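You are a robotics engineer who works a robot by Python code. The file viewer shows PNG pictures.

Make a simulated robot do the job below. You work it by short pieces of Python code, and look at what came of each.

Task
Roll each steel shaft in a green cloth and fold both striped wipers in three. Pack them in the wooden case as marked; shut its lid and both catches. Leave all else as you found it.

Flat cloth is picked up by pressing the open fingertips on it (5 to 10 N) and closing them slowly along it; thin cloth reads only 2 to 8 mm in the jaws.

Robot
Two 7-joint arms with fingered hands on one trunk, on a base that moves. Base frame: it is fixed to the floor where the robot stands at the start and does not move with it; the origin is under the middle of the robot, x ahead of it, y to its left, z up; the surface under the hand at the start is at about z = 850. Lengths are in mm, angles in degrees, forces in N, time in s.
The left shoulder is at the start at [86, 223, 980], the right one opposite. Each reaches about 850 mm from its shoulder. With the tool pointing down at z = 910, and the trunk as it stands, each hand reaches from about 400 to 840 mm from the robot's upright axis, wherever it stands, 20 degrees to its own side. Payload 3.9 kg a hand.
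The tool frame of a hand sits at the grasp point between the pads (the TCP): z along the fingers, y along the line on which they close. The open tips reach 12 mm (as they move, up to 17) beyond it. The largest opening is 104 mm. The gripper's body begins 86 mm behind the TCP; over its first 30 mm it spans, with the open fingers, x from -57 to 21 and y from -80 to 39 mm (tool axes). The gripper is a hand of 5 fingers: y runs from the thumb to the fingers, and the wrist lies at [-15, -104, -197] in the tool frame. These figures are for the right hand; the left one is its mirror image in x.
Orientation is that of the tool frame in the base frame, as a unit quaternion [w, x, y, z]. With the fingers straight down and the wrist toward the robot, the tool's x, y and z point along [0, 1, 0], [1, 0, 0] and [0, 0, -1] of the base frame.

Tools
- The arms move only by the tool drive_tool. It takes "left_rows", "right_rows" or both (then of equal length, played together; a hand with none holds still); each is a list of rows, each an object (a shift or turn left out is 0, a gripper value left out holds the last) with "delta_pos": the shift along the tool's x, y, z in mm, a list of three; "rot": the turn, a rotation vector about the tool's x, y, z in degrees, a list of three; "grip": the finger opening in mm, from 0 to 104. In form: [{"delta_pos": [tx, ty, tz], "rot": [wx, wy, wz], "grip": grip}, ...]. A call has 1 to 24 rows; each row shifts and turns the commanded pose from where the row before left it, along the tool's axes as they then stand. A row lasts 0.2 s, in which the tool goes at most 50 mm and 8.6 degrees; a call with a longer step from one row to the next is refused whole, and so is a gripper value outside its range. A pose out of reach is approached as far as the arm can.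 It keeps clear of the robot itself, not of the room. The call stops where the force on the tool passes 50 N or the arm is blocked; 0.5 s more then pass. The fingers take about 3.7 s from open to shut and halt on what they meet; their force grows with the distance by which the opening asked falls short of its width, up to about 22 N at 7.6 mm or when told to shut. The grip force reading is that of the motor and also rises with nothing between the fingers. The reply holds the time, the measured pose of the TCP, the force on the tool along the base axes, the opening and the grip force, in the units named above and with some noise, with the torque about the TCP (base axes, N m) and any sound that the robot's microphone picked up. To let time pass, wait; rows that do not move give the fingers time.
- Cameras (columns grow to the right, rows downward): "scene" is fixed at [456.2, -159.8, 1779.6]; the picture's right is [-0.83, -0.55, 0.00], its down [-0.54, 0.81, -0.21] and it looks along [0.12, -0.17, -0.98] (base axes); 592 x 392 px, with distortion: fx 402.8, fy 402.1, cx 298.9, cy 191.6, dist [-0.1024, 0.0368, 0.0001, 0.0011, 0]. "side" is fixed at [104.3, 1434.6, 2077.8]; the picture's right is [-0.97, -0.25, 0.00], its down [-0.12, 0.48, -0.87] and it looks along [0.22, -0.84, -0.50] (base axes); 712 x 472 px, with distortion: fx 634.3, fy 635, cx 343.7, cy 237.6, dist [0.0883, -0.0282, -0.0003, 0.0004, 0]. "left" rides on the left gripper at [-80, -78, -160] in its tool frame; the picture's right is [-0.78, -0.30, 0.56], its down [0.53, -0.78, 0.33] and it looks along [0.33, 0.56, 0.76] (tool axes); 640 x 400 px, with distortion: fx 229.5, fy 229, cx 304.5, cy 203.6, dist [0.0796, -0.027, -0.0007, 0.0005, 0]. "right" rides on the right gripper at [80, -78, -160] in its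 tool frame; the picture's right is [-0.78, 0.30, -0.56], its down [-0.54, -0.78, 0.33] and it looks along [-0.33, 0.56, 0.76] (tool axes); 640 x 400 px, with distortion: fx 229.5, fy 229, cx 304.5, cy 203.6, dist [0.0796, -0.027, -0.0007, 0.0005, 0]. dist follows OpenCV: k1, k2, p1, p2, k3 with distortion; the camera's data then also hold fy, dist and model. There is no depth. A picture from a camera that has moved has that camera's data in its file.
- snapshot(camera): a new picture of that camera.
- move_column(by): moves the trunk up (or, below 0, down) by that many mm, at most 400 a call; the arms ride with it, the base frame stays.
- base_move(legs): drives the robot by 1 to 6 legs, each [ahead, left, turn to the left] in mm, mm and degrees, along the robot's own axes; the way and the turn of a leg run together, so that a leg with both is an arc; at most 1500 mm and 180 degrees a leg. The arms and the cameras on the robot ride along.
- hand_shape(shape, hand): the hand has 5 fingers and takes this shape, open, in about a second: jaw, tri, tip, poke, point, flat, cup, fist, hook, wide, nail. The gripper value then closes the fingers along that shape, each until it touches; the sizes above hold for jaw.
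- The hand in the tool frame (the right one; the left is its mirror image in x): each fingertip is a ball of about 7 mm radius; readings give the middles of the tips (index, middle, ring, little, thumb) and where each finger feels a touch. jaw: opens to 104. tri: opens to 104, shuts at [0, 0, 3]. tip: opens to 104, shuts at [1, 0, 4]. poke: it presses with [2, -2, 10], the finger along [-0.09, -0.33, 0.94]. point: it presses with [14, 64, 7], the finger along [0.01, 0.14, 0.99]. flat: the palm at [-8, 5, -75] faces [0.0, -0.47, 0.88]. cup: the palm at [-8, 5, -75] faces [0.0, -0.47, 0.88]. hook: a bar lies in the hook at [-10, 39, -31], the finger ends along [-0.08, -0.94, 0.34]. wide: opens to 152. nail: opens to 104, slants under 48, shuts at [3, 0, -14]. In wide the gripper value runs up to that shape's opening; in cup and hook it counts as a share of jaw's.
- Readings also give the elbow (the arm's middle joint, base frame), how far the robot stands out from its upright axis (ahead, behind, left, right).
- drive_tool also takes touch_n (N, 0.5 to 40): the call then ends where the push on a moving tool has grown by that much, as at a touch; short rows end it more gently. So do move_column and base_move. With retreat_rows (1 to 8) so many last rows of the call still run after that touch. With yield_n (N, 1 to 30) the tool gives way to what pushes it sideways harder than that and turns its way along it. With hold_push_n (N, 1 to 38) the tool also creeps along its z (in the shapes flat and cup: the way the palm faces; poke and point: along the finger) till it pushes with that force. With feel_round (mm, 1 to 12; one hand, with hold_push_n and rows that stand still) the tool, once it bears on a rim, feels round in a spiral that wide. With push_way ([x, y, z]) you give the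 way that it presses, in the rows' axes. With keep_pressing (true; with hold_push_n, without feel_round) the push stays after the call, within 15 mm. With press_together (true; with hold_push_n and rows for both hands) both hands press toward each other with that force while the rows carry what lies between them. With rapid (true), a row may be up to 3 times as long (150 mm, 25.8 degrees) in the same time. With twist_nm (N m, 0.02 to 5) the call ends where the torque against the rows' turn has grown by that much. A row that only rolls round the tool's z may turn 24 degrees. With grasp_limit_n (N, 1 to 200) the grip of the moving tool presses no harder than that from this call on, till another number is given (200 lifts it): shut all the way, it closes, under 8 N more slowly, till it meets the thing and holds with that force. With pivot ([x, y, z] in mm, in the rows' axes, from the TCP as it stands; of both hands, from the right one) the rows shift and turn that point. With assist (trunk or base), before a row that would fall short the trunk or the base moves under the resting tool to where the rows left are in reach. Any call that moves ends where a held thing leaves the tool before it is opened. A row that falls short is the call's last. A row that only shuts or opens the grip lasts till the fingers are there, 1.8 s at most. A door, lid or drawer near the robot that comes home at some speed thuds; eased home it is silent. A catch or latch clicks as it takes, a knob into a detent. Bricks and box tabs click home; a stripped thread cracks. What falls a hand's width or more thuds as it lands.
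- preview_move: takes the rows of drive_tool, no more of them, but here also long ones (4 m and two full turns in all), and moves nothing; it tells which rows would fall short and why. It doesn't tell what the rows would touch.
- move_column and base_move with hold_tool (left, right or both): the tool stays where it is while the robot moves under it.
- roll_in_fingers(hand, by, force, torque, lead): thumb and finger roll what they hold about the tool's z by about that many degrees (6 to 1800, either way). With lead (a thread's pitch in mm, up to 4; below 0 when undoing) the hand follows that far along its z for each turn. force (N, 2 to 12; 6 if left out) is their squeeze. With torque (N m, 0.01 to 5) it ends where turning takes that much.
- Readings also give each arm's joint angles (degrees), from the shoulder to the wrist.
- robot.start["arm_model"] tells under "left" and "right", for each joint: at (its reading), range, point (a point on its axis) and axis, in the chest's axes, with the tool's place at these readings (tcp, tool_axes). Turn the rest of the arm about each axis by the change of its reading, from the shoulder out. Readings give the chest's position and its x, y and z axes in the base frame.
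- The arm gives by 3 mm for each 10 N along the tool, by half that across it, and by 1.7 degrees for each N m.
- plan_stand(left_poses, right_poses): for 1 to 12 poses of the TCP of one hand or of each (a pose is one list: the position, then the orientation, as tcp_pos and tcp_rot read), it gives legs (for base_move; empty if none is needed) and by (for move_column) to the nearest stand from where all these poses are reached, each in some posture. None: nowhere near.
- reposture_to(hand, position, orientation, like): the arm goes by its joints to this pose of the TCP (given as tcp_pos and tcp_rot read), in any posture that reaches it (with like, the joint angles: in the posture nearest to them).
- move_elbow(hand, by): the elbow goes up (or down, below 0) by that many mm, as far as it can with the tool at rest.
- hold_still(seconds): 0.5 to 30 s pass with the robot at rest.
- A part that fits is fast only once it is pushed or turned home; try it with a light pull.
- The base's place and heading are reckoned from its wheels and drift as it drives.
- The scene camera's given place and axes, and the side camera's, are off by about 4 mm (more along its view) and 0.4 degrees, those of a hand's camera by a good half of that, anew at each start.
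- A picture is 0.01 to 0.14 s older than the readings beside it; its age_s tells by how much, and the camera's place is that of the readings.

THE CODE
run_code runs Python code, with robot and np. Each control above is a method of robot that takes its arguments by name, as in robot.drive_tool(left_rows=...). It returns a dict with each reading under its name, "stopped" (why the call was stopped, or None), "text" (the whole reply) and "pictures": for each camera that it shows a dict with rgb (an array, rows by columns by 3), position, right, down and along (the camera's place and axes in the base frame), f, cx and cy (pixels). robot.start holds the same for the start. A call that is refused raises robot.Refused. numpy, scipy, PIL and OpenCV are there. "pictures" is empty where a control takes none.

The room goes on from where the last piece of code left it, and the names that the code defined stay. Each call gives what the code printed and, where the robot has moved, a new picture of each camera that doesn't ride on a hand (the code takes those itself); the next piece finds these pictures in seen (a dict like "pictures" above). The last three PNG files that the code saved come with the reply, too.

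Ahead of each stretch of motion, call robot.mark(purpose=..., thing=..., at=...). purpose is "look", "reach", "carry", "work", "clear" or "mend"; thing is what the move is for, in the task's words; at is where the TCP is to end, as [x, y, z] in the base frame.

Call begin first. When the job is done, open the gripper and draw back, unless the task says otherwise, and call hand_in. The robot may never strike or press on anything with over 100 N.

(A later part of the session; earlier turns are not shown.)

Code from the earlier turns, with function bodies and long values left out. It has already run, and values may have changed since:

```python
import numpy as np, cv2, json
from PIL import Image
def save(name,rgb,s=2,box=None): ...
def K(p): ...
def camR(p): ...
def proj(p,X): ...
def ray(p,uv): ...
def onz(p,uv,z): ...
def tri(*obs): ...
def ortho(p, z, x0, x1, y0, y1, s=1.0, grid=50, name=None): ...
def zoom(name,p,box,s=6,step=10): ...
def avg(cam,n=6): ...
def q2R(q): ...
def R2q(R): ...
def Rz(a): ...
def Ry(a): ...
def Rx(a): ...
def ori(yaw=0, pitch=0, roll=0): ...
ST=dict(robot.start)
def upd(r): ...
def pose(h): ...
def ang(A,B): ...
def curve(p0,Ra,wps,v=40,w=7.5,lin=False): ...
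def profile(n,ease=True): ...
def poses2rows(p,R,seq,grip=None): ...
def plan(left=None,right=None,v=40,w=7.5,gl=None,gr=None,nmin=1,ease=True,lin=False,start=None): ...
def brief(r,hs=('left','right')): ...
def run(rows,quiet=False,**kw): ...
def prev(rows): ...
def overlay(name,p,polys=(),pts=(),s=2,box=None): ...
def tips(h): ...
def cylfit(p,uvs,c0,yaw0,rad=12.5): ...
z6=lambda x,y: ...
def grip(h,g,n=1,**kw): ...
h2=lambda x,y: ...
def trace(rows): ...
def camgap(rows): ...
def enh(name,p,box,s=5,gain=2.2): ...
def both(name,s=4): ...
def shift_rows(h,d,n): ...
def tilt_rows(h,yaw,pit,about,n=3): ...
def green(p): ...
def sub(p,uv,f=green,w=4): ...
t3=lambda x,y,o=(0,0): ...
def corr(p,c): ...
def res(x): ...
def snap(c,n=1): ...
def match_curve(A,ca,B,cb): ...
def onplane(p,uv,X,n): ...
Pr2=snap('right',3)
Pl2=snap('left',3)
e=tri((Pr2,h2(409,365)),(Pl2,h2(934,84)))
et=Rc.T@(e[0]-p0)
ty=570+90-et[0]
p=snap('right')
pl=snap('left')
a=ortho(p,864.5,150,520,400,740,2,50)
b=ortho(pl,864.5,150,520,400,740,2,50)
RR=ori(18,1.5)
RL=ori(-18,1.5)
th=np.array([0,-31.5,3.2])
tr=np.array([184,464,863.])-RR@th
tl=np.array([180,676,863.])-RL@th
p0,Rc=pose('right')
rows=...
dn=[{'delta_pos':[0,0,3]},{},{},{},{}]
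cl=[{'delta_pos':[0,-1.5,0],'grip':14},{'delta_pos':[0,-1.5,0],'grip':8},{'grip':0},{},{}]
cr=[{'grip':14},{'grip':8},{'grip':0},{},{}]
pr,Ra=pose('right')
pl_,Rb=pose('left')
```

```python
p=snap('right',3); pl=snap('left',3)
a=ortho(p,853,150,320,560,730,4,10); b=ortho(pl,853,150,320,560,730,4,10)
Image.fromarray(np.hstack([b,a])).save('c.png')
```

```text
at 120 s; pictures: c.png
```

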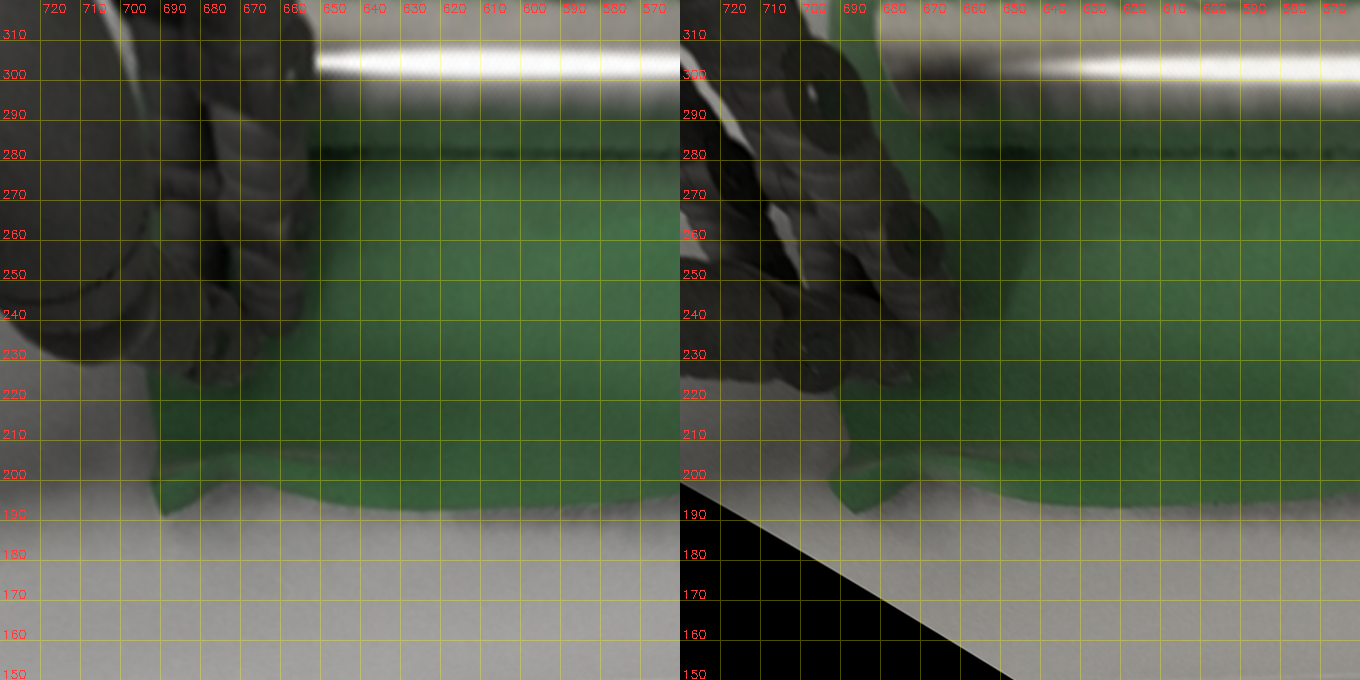

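```python
robot.mark(purpose='mend',thing='green cloth',at=[226,658,863])
RL=ori(-18,0); tl=np.array([195,669,864])-RL@np.array([0,-33.5,3.2]); print(tl)
r=run(plan(left=[(tl+[0,0,10],RL),(tl,RL)],v=4,w=2,gl=52,nmin=10))
r=run({'left_rows':[{'delta_pos':[0,0,3]},{},{},{},{}]},hold_push_n=7)
print(tips('left').round(1))
cl=[{'delta_pos':[0,2.0,0],'grip':g} for g in (48,44,40,36,32)]+[{}]
r=run({'left_rows':cl},hold_push_n=7,grasp_limit_n=10)
print(tips('left').round(1))
both('a.png')
```

```text
[226.8603933  658.64793069 867.2       ]
t 122.4 stopped: None base [-284.7, 569.9, 0.3] trunk [-118.0, 274.0]
  left [226.6, 658.5, 867.4] ypr [-18.1  -0.1  -0.2] F [-0.1, -0.2, 0.5] T [0.01, 0.01, 0.01] w 51.1 gf 0.0 j [ 113.   42.  -83.  120. -111.   79. -118.] el [53.0, 996.0, 1021.1]
   | left_touch: [-, [13.2, 52.0, -2.6], -, -, -]
   | left joints allow a turn about the tool's z of: [40.0, -320.0]
t 123.9 stopped: None base [-284.7, 569.9, 0.3] trunk [-118.0, 274.0]
  left [227.0, 658.4, 862.0] ypr [-18.1   0.3  -0.2] F [0.3, 0.4, 7.7] T [-0.01, -0.14, 0.01] w 52.0 gf 0.1 j [ 112.   42.  -83.  120. -112.   79. -118.] el [53.0, 996.0, 1018.0]
   | left_mean force: [0.13, 0.08, 6.11]
   | left_touch: [-, [13.5, 52.7, -4.0], -, -, [-3.5, -37.5, 11.9]]
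   | right_mean force: [0.27, 0.59, 0.21]
   | left joints allow a turn about the tool's z of: [40.0, -320.0]
[[256.  642.1 857.7]
 [261.2 659.  857.4]
 [267.4 673.4 862.2]
 [273.4 686.7 874.2]
 [194.7 669.1 858.5]]
t 125.7 stopped: None base [-284.7, 569.9, 0.3] trunk [-118.0, 274.0]
  left [237.4, 655.1, 861.3] ypr [-17.9   0.6   0. ] F [1.3, 0.0, 8.5] T [-0.04, -0.13, 0.05] w 26.9 gf 1.3 j [ 112.   41.  -83.  118. -113.   78. -119.] el [57.0, 991.0, 1017.0]
   | left_touch: [-, -, -, -, [-3.8, -17.1, 11.1]]
   | left joints allow a turn about the tool's z of: [30.0, -320.0]
[[253.9 643.  858.5]
 [259.3 660.  858.6]
 [260.7 675.6 862.4]
 [267.2 690.4 873.7]
 [222.1 658.8 858.8]]
at 126 s; pictures: scene, side, a.png
```

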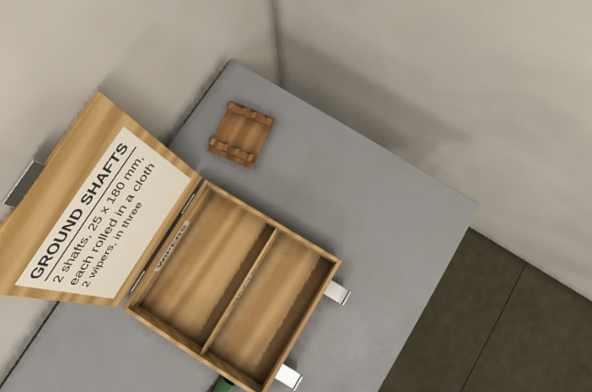

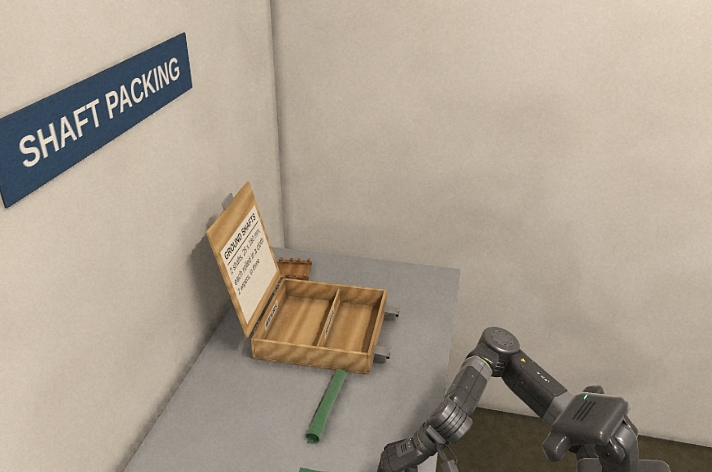

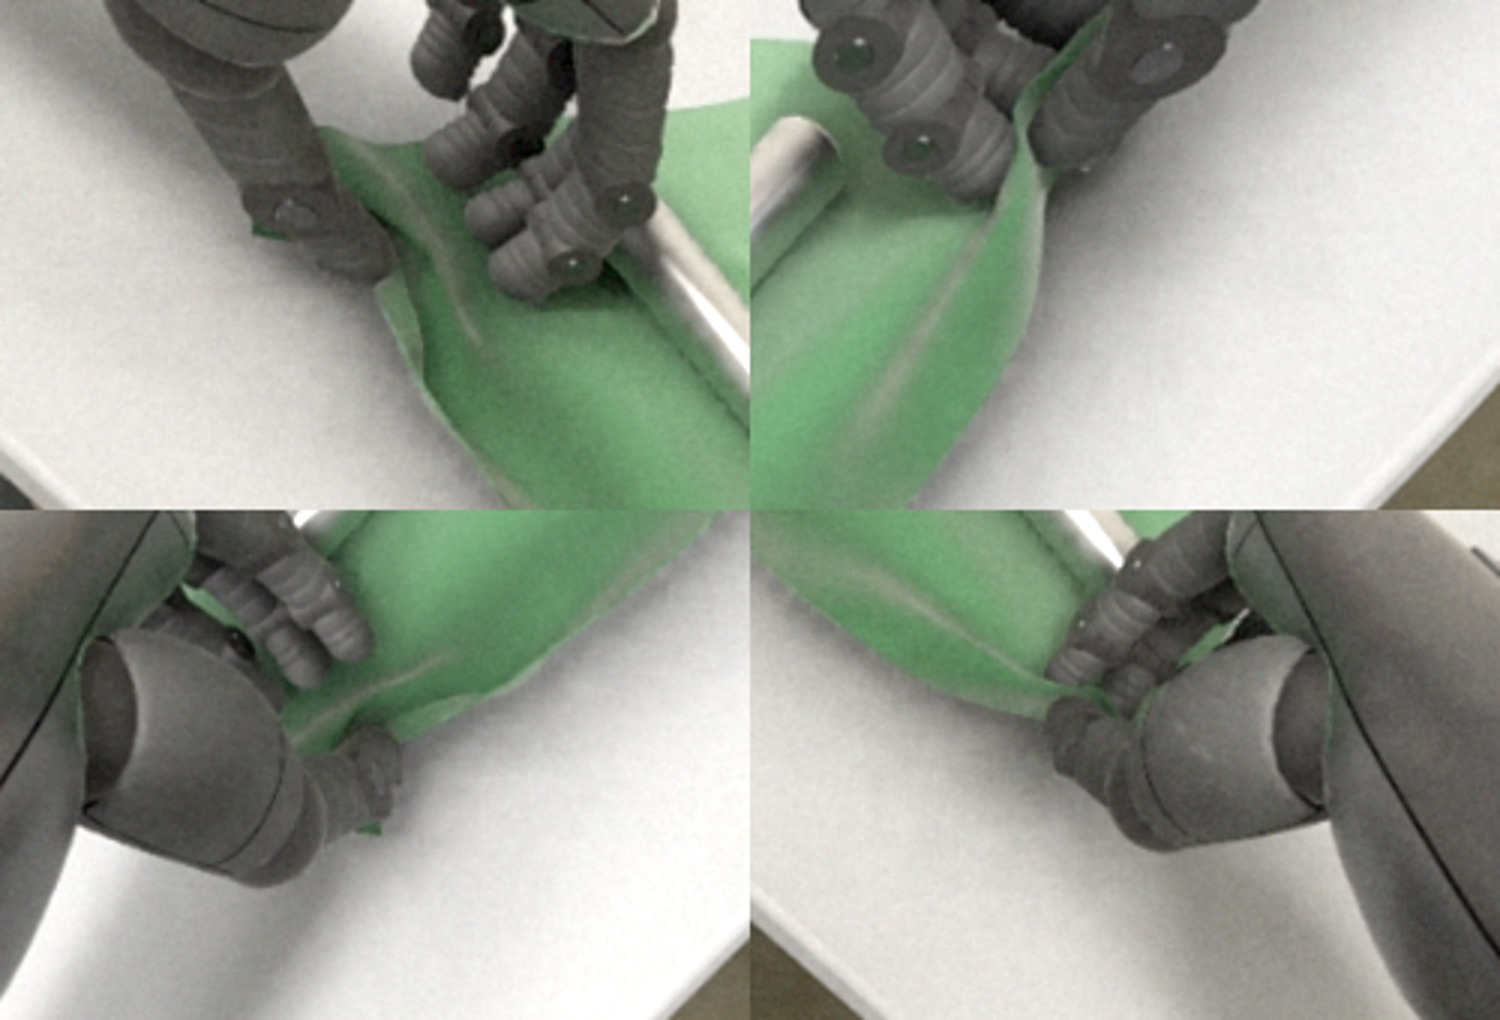

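```python
cl=[{'delta_pos':[0,1.5,0],'grip':g} for g in (27,22,17)]+[{'grip':12},{'grip':6},{'grip':0},{},{}]
r=run({'left_rows':cl},hold_push_n=6,grasp_limit_n=9)
print(ST['left_fingertips'])
robot.mark(purpose='work',thing='green cloth',at=[248,657,886])
pr,Ra=pose('right'); pl_,Rb=pose('left')
r=run(plan(right=[([246,478,887],Ra)],left=[(pl_+[1,0,9],Rb),([248,657,885],Rb)],v=6))
print(ST['left_fingertips'],ST['right_fingertips'])
both('a.png')
```

```text
t 127.8 stopped: None base [-284.7, 569.9, 0.3] trunk [-118.0, 274.0]
  left [241.5, 653.7, 860.7] ypr [-18.    0.3   0.1] F [1.8, -1.2, 5.2] T [-0.01, -0.08, 0.05] w 15.9 gf 9.0 j [ 112.   40.  -83.  117. -113.   78. -119.] el [59.0, 989.0, 1017.0]
   | left_mean force: [1.87, -1.06, 5.44]
   | right_mean force: [0.31, 0.54, 0.46]
   | left joints allow a turn about the tool's z of: [30.0, -320.0]
[[-6.1, 13.2, 2.1], [11.4, 12.2, 2.1], [27.4, 11.4, -0.5], [42.4, 13.6, -11.5], [-1.0, -2.9, -1.4]]
t 129.8 stopped: None base [-284.7, 569.9, 0.3] trunk [-118.0, 274.0]
  left [247.3, 657.1, 882.3] ypr [-18.   -0.1   0.1] F [0.0, -0.3, -0.1] T [0.03, 0.0, 0.03] w 7.8 gf 9.5 j [ 114.   40.  -82.  115. -109.   80. -122.] el [59.0, 987.0, 1027.0]
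  right [246.2, 477.8, 887.7] ypr [17.9  1.7  0.2] F [0.1, 0.7, 0.0] T [-0.08, 0.01, -0.03] w 6.9 gf 8.7 j [119.  42. -87. 116.  72. -75.  60.] el [50.0, 143.0, 1046.0]
   | left joints allow a turn about the tool's z of: [30.0, -320.0]
   | right joints allow a turn about the tool's z of: [150.0, -200.0]
[[-5.3, 11.0, 3.6], [10.4, 10.5, 2.9], [26.6, 7.2, 0.2], [41.9, 8.5, -10.7], [-0.8, -3.0, 1.1]] [[5.5, 8.5, 4.7], [-10.9, 7.8, 3.5], [-26.7, 4.9, 0.4], [-41.6, 6.0, -12.3], [1.9, -5.2, 0.8]]
at 130 s; pictures: scene, side, a.png
```

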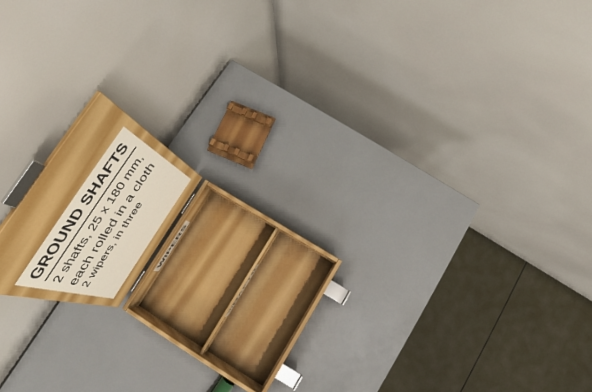

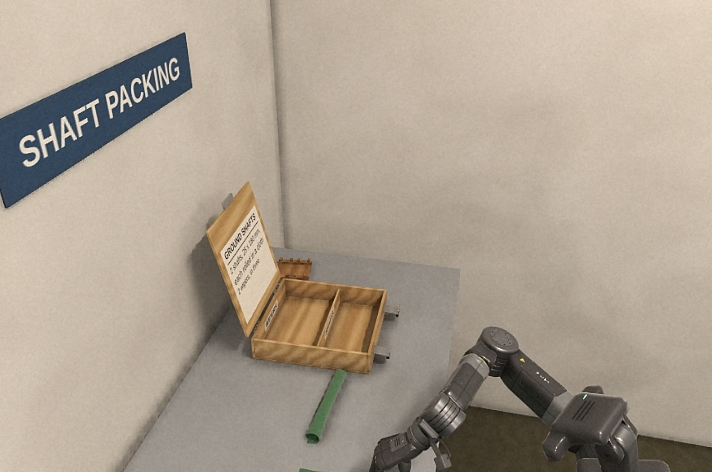

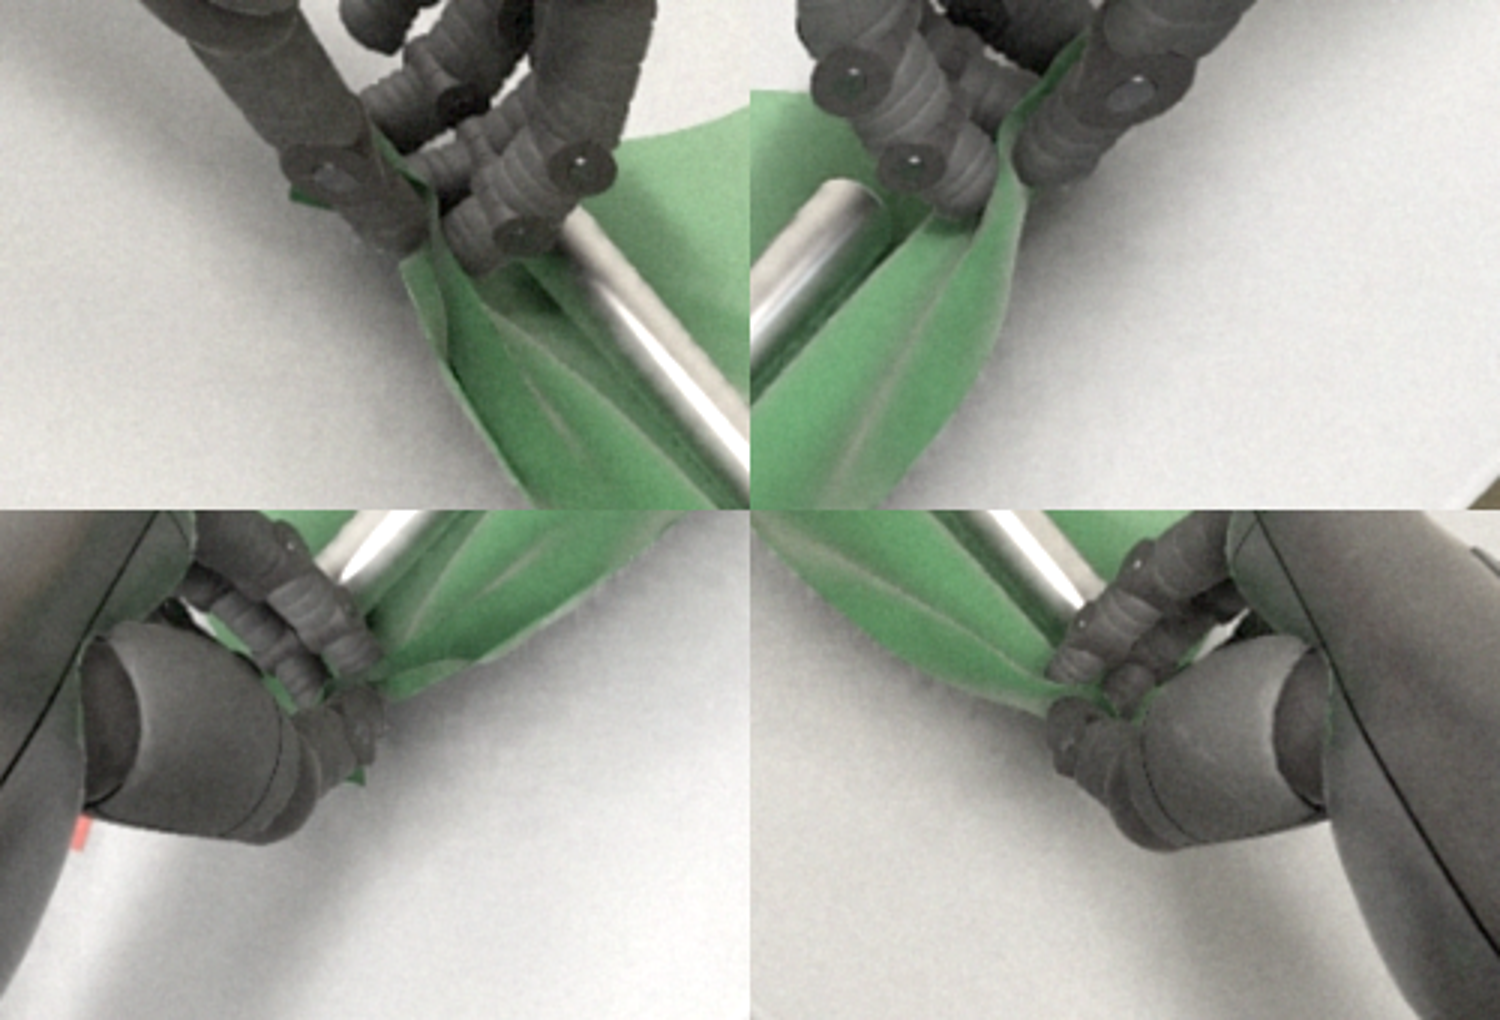

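```python
robot.mark(purpose='work',thing='green cloth',at=[340,477,879])
rows=plan(right=[([272,477,894],ori(18,-4)),([302,477,895],ori(18,-10)),([324,477,891],ori(18,-15)),([339,477,879],ori(18,-20))],
          left=[([268,657,891],ori(-18,-4)),([293,658,892],ori(-18,-10)),([312,658,890],ori(-18,-15)),([326,658,879],ori(-18,-20))],v=8,w=2.5)
print(camgap(rows))
r=run(rows)
p=snap('right',2); pl=snap('left',2)
enh('a.png',p,(0,0,420,330),3,1.4)
a=ortho(p,865,230,490,410,730,2.2,20); b=ortho(pl,865,230,490,410,730,2.2,20)
Image.fromarray(np.hstack([b,a])).save('c.png')
```

```text
[76, 74, 72, 70, 67, 65, 62, 60, 57, 54, 51, 48, 45, 43, 42]
t 133.6 stopped: None base [-284.7, 569.9, 0.3] trunk [-118.0, 274.0]
  left [326.6, 657.7, 879.8] ypr [-18.1 -19.9   0.1] F [1.0, -0.9, 2.7] T [0.05, 0.03, 0.03] w 6.0 gf 5.4 j [ 114.   24.  -83.   75.  -94.   88. -146.] el [103.0, 904.0, 1036.0]
  right [338.3, 477.4, 878.9] ypr [ 18.1 -19.8  -0.1] F [0.2, 0.5, 0.9] T [-0.1, 0.07, 0.01] w 6.7 gf 9.3 j [117.  22. -88.  72.  90. -85.  32.] el [103.0, 238.0, 1050.0]
   | left_touch: [-, -, -, -, [-3.7, -6.1, 10.9]]
   | left joints allow a turn about the tool's z of: [20.0, -90.0]
   | right joints allow a turn about the tool's z of: [90.0, -70.0]
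at 134 s; pictures: scene, side, a.png, c.png
```

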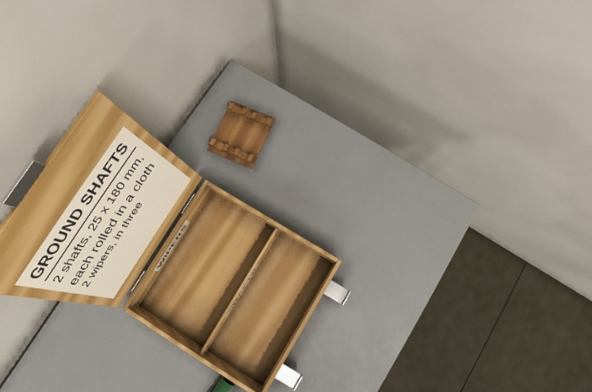

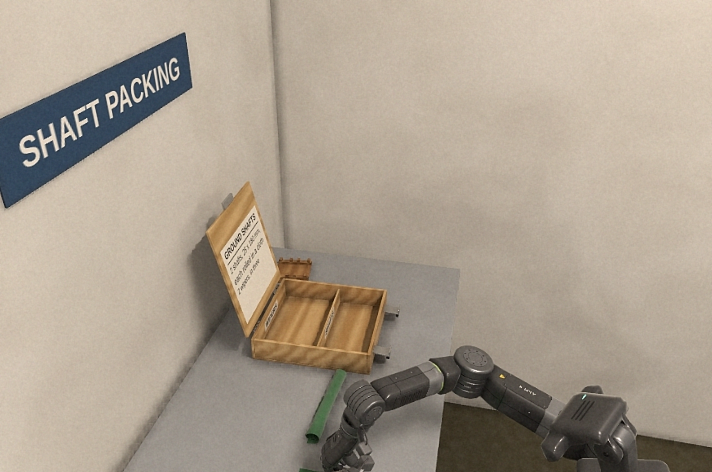

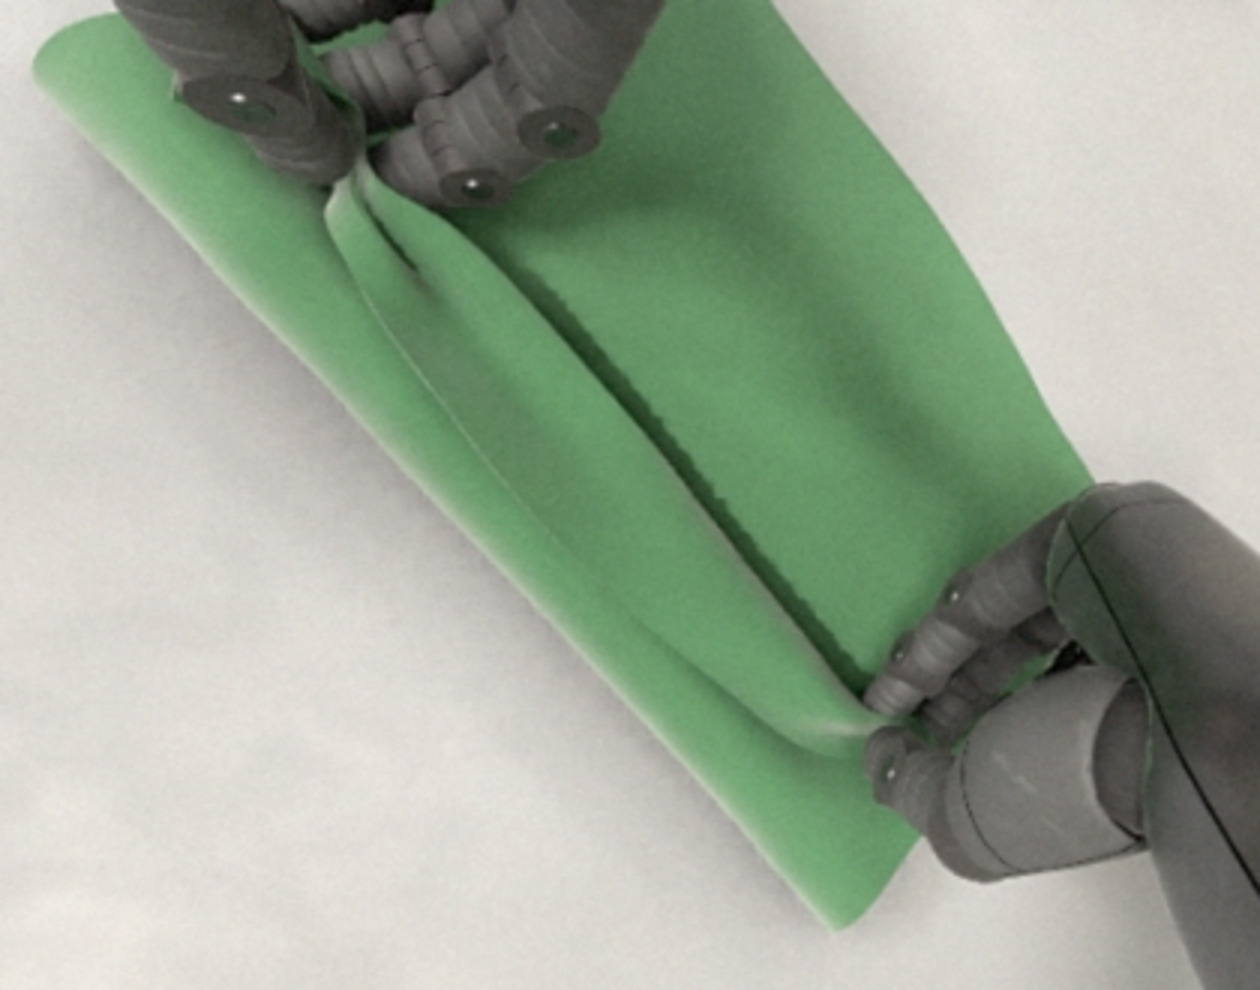

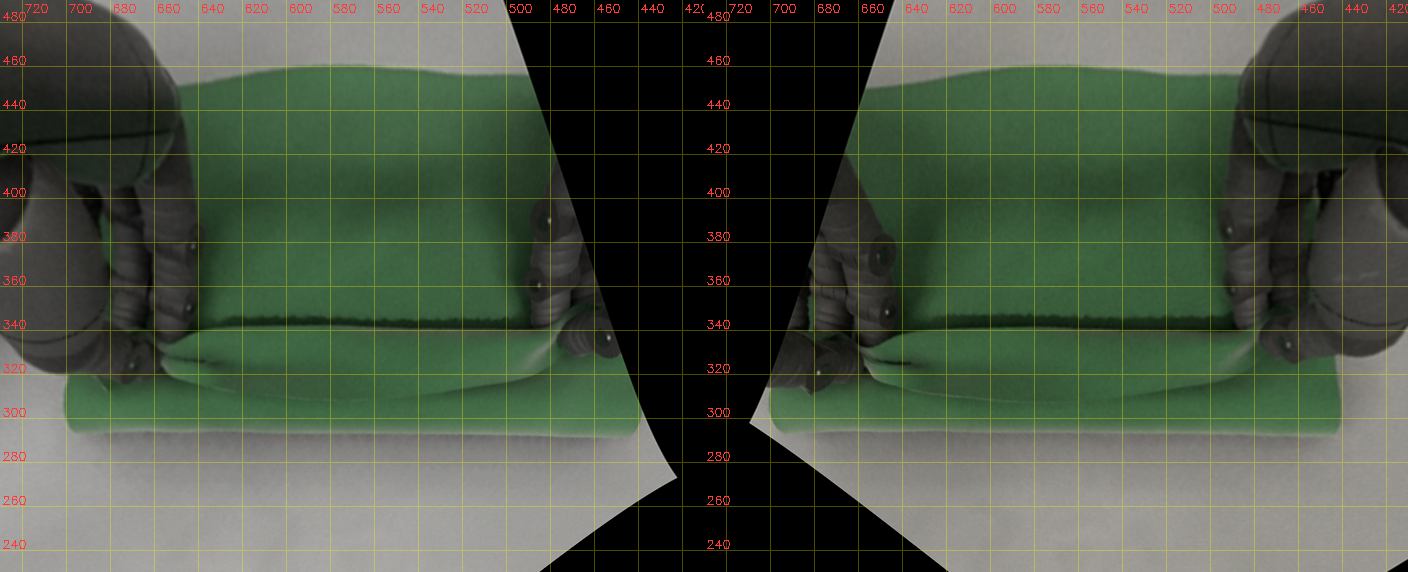

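```python
robot.mark(purpose='clear',thing='green cloth',at=[355,465,915])
pr,Ra=pose('right'); pl_,Rb=pose('left')
rows=plan(right=[(pr+[2,-1,-3],Ra),(pr+[9,-2,-3],Ra)],left=[(pl_+[4,1,-1],Rb),(pl_+[14,2,-3],Rb)],v=4,nmin=5,ease=False)
for k in rows:
    for x,g in zip(rows[k][1:],(10,14,18,21)): x['grip']=float(g)
print(camgap(rows)); r=run(rows)
pr,Ra=pose('right'); pl_,Rb=pose('left')
rows=plan(right=[(pr+[7,-3,12],Ra),(pr+[8,-8,42],ori(16,-10))],left=[(pl_+[8,3,12],Rb),(pl_+[10,25,45],ori(-20,-10))],v=12,w=3)
print(camgap(rows)); r=run(rows)
p=snap('right',2); pl=snap('left',2)
enh('a.png',p,(0,0,420,330),3,1.4); enh('b.png',pl,(210,0,640,330),3,1.4)
a=ortho(p,865,230,490,410,730,2.2,20); b=ortho(pl,865,230,490,410,730,2.2,20)
Image.fromarray(np.hstack([b,a])).save('c.png')
```

```text
[42, 42, 43, 43, 44]
t 135.2 stopped: None base [-284.7, 569.9, 0.3] trunk [-118.0, 274.0]
  left [339.7, 660.1, 875.6] ypr [-18.1 -19.9   0.2] F [-0.1, 0.1, 0.2] T [-0.01, 0.0, 0.02] w 21.2 gf 0.2 j [ 114.   22.  -83.   72.  -95.   88. -149.] el [106.0, 897.0, 1034.0]
  right [348.1, 475.4, 875.3] ypr [ 18.  -19.8   0. ] F [-0.1, 0.4, 1.2] T [-0.08, 0.02, 0.0] w 21.6 gf 0.1 j [117.  22. -88.  69.  89. -84.  30.] el [105.0, 243.0, 1047.1]
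   | left joints allow a turn about the tool's z of: [20.0, -90.0]
   | right joints allow a turn about the tool's z of: [90.0, -60.0]
[46, 49, 59, 70, 83, 92, 96]
t 137.1 stopped: None base [-284.7, 569.9, 0.3] trunk [-118.0, 274.0]
  left [349.9, 685.4, 920.7] ypr [-19.8 -10.2  -0.4] F [0.3, 0.0, -0.3] T [0.0, 0.03, 0.0] w 21.2 gf 0.0 j [ 117.   29.  -80.   78.  -96.   84. -150.] el [89.0, 934.0, 1045.0]
  right [356.3, 467.4, 917.8] ypr [ 15.9 -10.3  -0.3] F [-0.1, 0.5, 0.6] T [-0.08, 0.01, -0.03] w 21.6 gf 0.1 j [121.  26. -87.  76.  86. -80.  35.] el [91.0, 218.0, 1065.0]
   | left joints allow a turn about the tool's z of: [10.0, -110.0]
   | right joints allow a turn about the tool's z of: [100.0, -80.0]
at 137 s; pictures: scene, side, a.png, b.png, c.png
```

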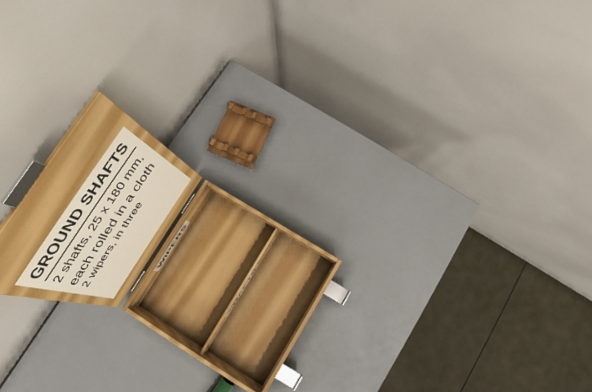

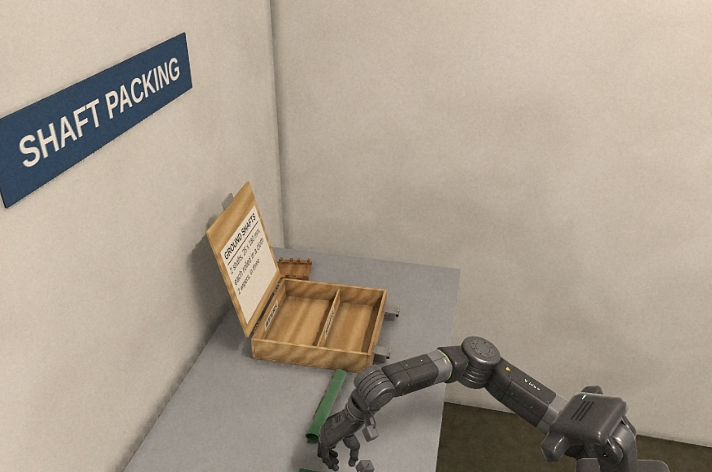

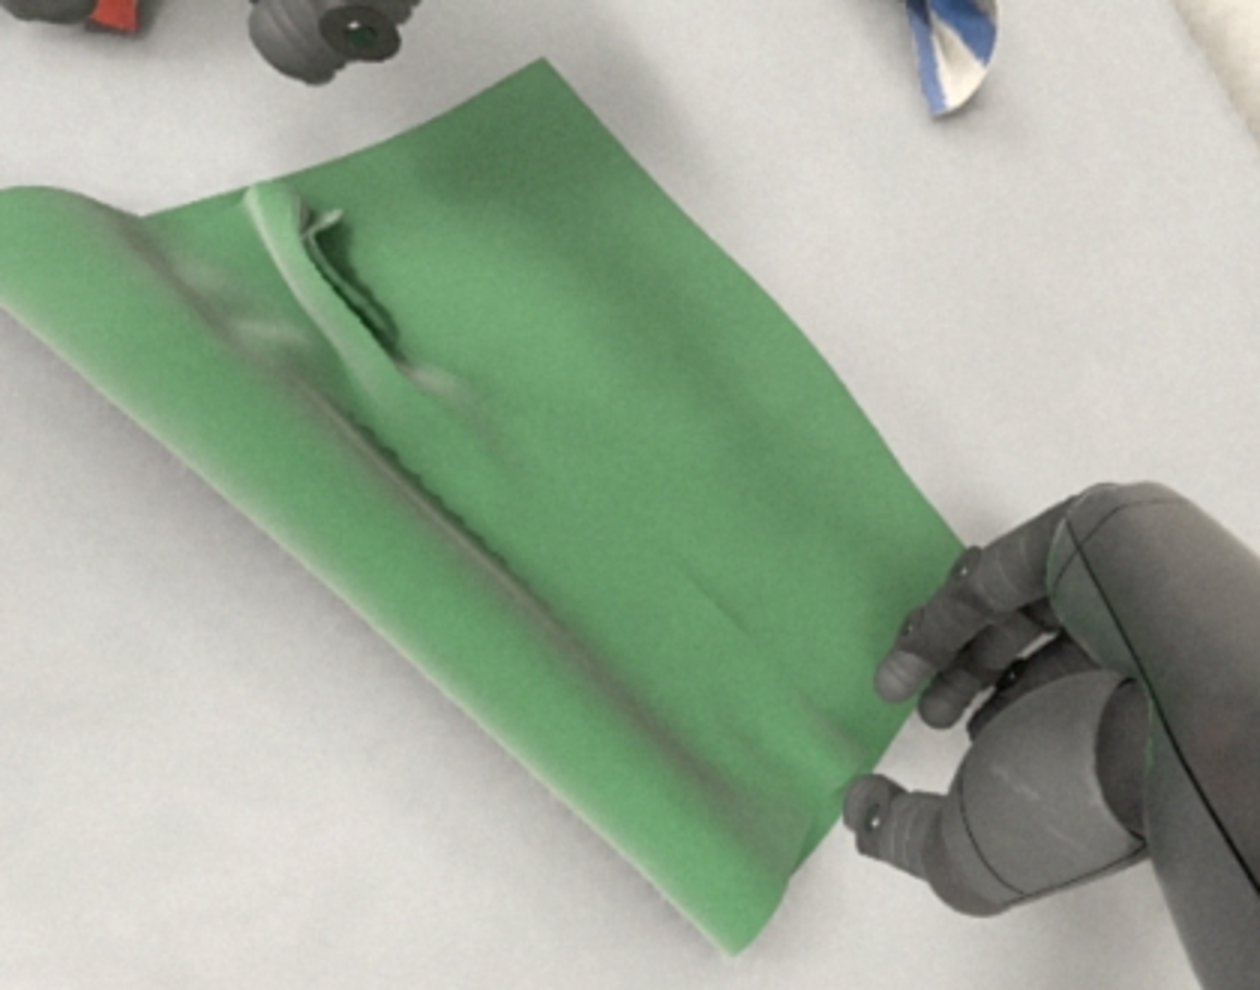

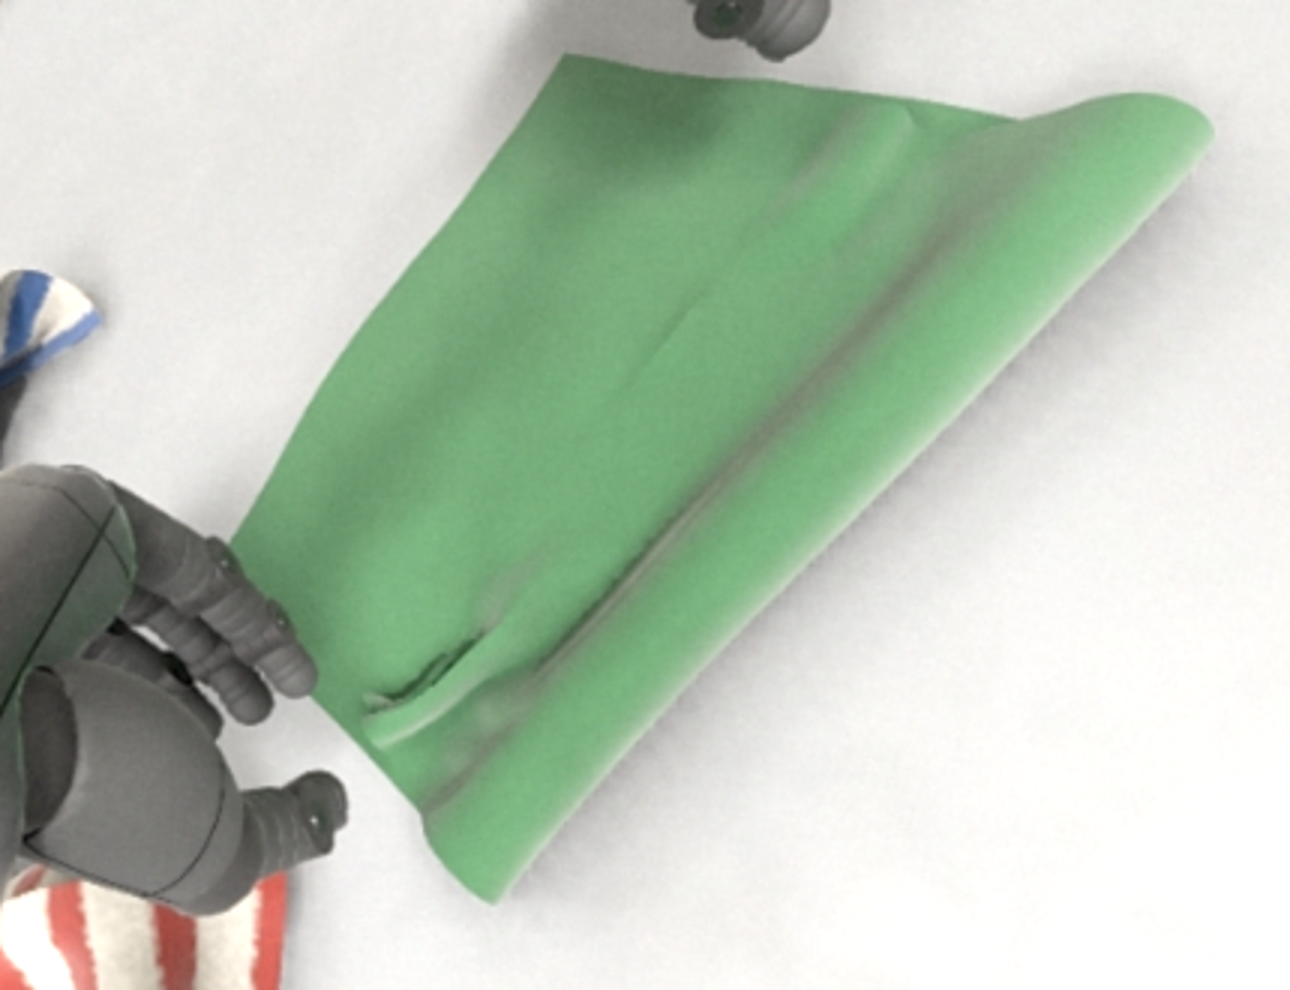

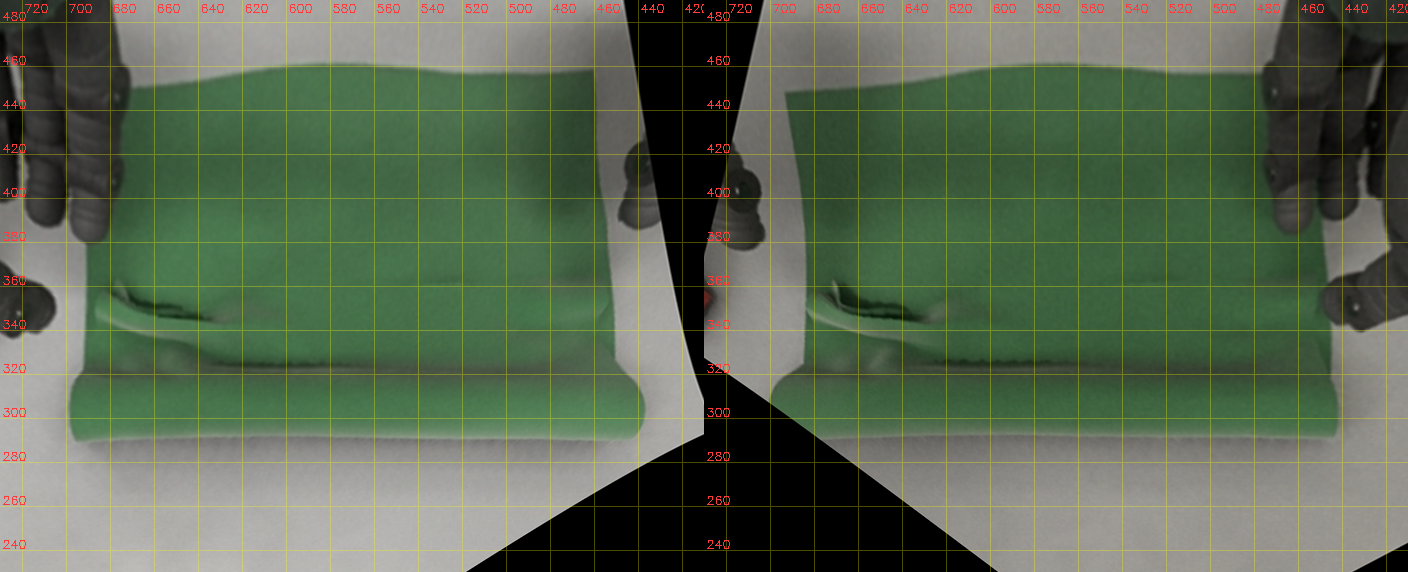

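```python
robot.mark(purpose='reach',thing='steel shaft in green cloth',at=[242,577,817])
rows=plan(right=[([320,505,925],ori(10,3)),([245,577,905],ori(0,28))],left=[([335,760,960],ori(-20,-5)),([320,815,980],ori(-20,0))],v=30,w=6)
print(camgap(rows)); r=run(rows)
r=upd(robot.hand_shape(shape='flat',hand='right'))
r=run(plan(right=[([242,577,822],ori(0,28))],v=25))
r=run({'right_rows':shift_rows('right',[0,0,-4],1)+[{}]*2},hold_push_n=3.5)
robot.mark(purpose='work',thing='steel shaft in green cloth',at=[428,577,819])
r=run({'right_rows':shift_rows('right',[4,0,0],1)+shift_rows('right',[176,0,2],22)+shift_rows('right',[4,0,0],1)},hold_push_n=3.8)
p=snap('right',2); pl=snap('left',2)
enh('a.png',p,(60,60,420,320),3,1.5); enh('b.png',pl,(280,0,600,240),3,1.4)
ortho(pl,865,240,520,420,740,2.5,20,'c.png');
```

```text
[97, 102, 113, 126, 143, 163, 184, 200, 207]
t 140.1 stopped: None base [-284.7, 569.9, 0.3] trunk [-118.0, 274.0]
  left [319.9, 814.8, 979.2] ypr [-20.2   0.1   0.2] F [0.2, -0.4, -0.3] T [0.04, 0.01, 0.03] w 21.2 gf 0.0 j [ 119.   51.  -74.   91.  -94.   82. -159.] el [13.0, 1033.0, 1041.0]
  right [244.1, 576.9, 904.4] ypr [-0.  27.7  0.4] F [-0.2, 0.5, 0.4] T [-0.04, 0.0, -0.06] w 21.6 gf 0.0 j [124.  18. -97. 123.  41. -96. 105.] el [102.0, 264.0, 1081.0]
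   | left joints allow a turn about the tool's z of: [10.0, -140.0]
   | right joints allow a turn about the tool's z of: [70.0, -260.0]
t 142.7 stopped: None base [-284.7, 569.9, 0.3] trunk [-118.0, 274.0]
  right [242.2, 577.0, 822.6] ypr [-0.2 28.1 -0.2] F [0.1, 0.7, 0.9] T [-0.07, 0.11, -0.08] w 95.9 gf 0.0 j [ 115.   15. -106.  123.   30.  -97.  112.] el [116.0, 278.0, 1035.0]
   | right joints allow a turn about the tool's z of: [60.0, -90.0]
t 143.6 stopped: None base [-284.7, 569.9, 0.3] trunk [-118.0, 274.0]
  right [241.9, 576.7, 815.6] ypr [-0.2 28.1 -0.2] F [0.4, -0.1, 0.5] T [0.01, 0.07, 0.02] w 95.9 gf 0.1 j [ 114.   15. -107.  123.   28.  -97.  112.] el [117.0, 279.0, 1031.0]
   | left_mean force: [0.45, -0.43, 0.03]
   | right_mean force: [0.17, 0.37, 0.54]
   | right joints allow a turn about the tool's z of: [60.0, -90.0]
t 149.0 stopped: None base [-284.7, 569.8, 0.3] trunk [-118.0, 274.0]
  right [426.2, 575.6, 818.2] ypr [-0.2 28.2  0.3] F [-0.7, -1.3, 5.2] T [0.17, 0.09, -0.02] w 95.9 gf 0.1 j [ 109.   14. -103.   85.   27.  -68.   93.] el [121.0, 287.0, 1005.0]
   | right joints allow a turn about the tool's z of: [90.0, -50.0]
at 149 s; pictures: scene, side, a.png, b.png, c.png
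```

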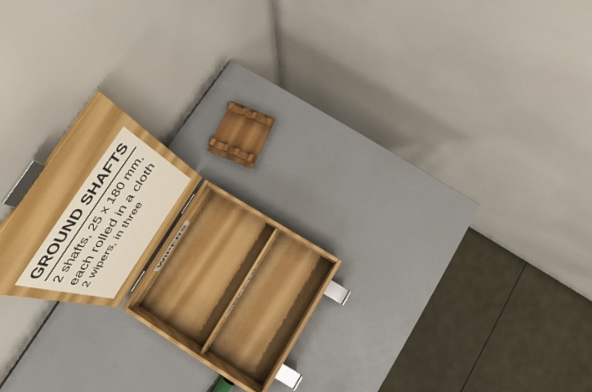

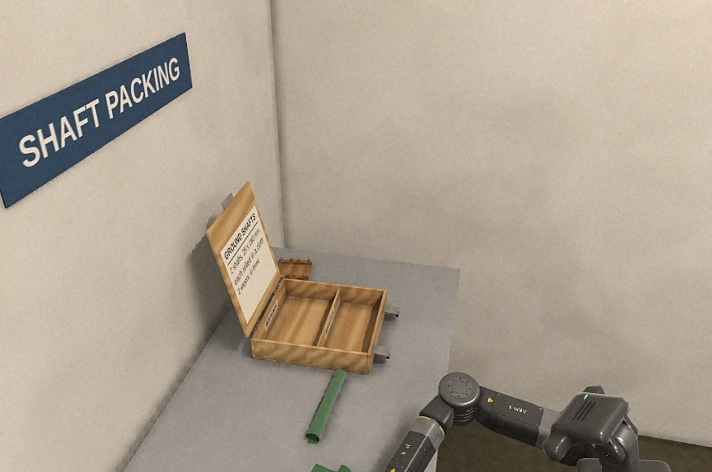

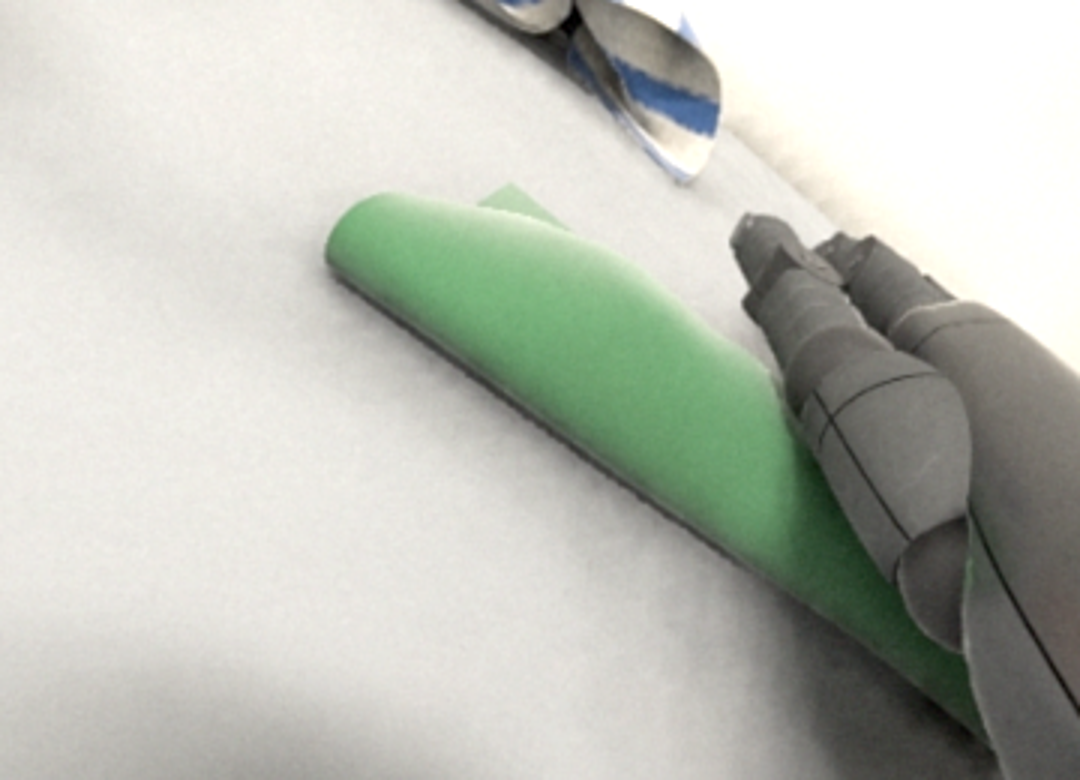

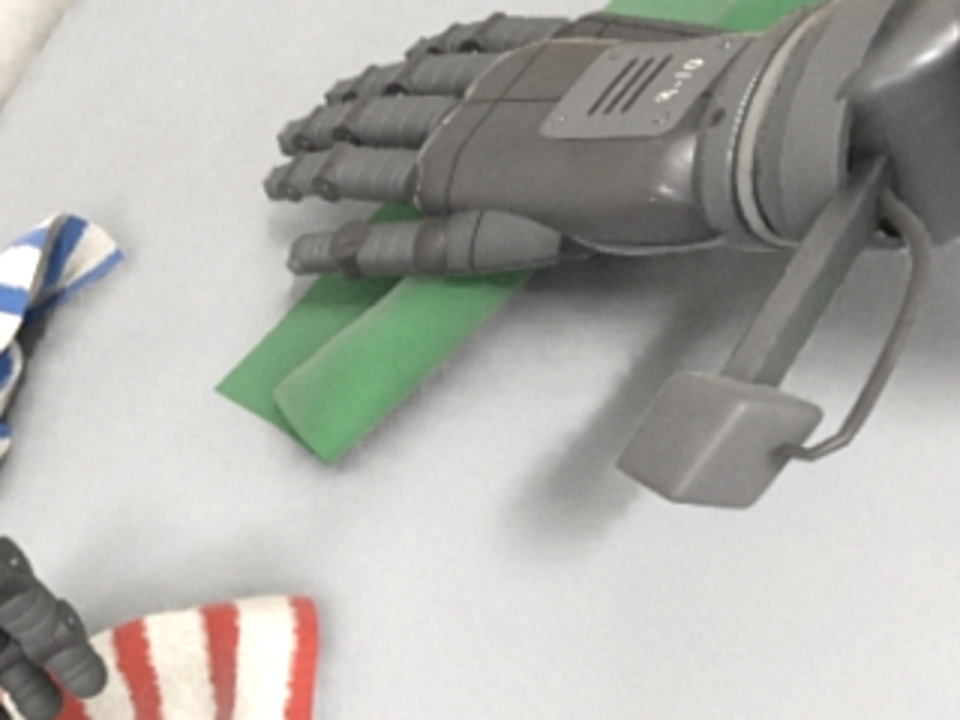

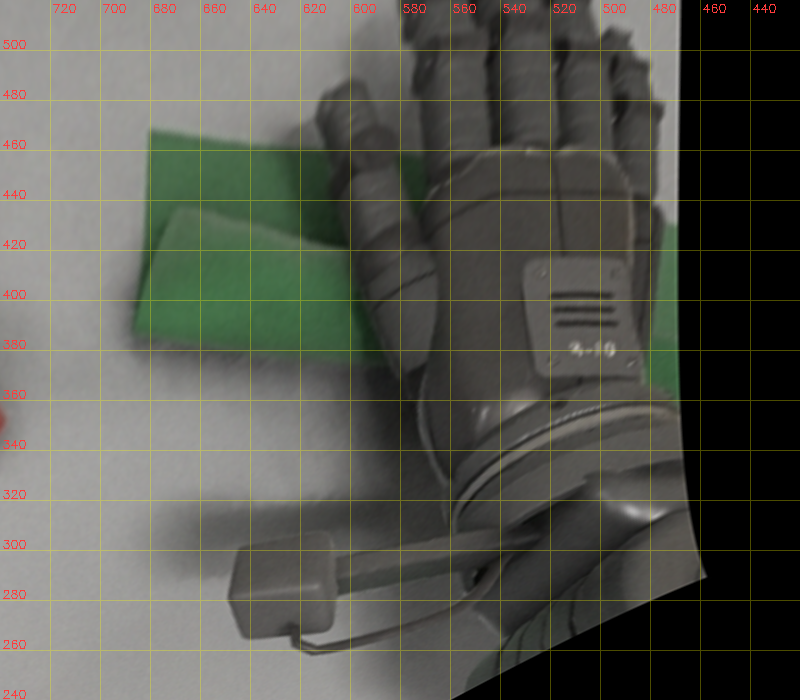

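```python
robot.mark(purpose='work',thing='steel shaft in green cloth',at=[320,558,832])
p0,Rc=pose('right'); RF2=ori(-10,28)
r=run(plan(right=[(p0+[0,0,14],Rc),(p0+[-25,0,28],Rc),([345,560,850],RF2),([318,558,840],RF2)],v=22))
p=snap('right',2); pl=snap('left',2)
enh('a.png',p,(60,60,420,320),3,1.5); enh('b.png',pl,(280,0,640,240),3,1.4)
ortho(pl,866,240,520,420,740,2.5,20,'c.png');
```

```text
t 151.1 stopped: None base [-284.7, 569.9, 0.3] trunk [-119.0, 273.0]
  right [318.3, 558.8, 837.9] ypr [-9.5 28.  -0.5] F [-0.1, 0.4, 0.5] T [-0.01, 0.05, -0.04] w 95.9 gf 0.1 j [ 113.   15. -102.  108.   31.  -95.  105.] el [118.0, 278.0, 1023.0]
   | right joints allow a turn about the tool's z of: [80.0, -80.0]
at 151 s; pictures: scene, side, a.png, b.png, c.png
```

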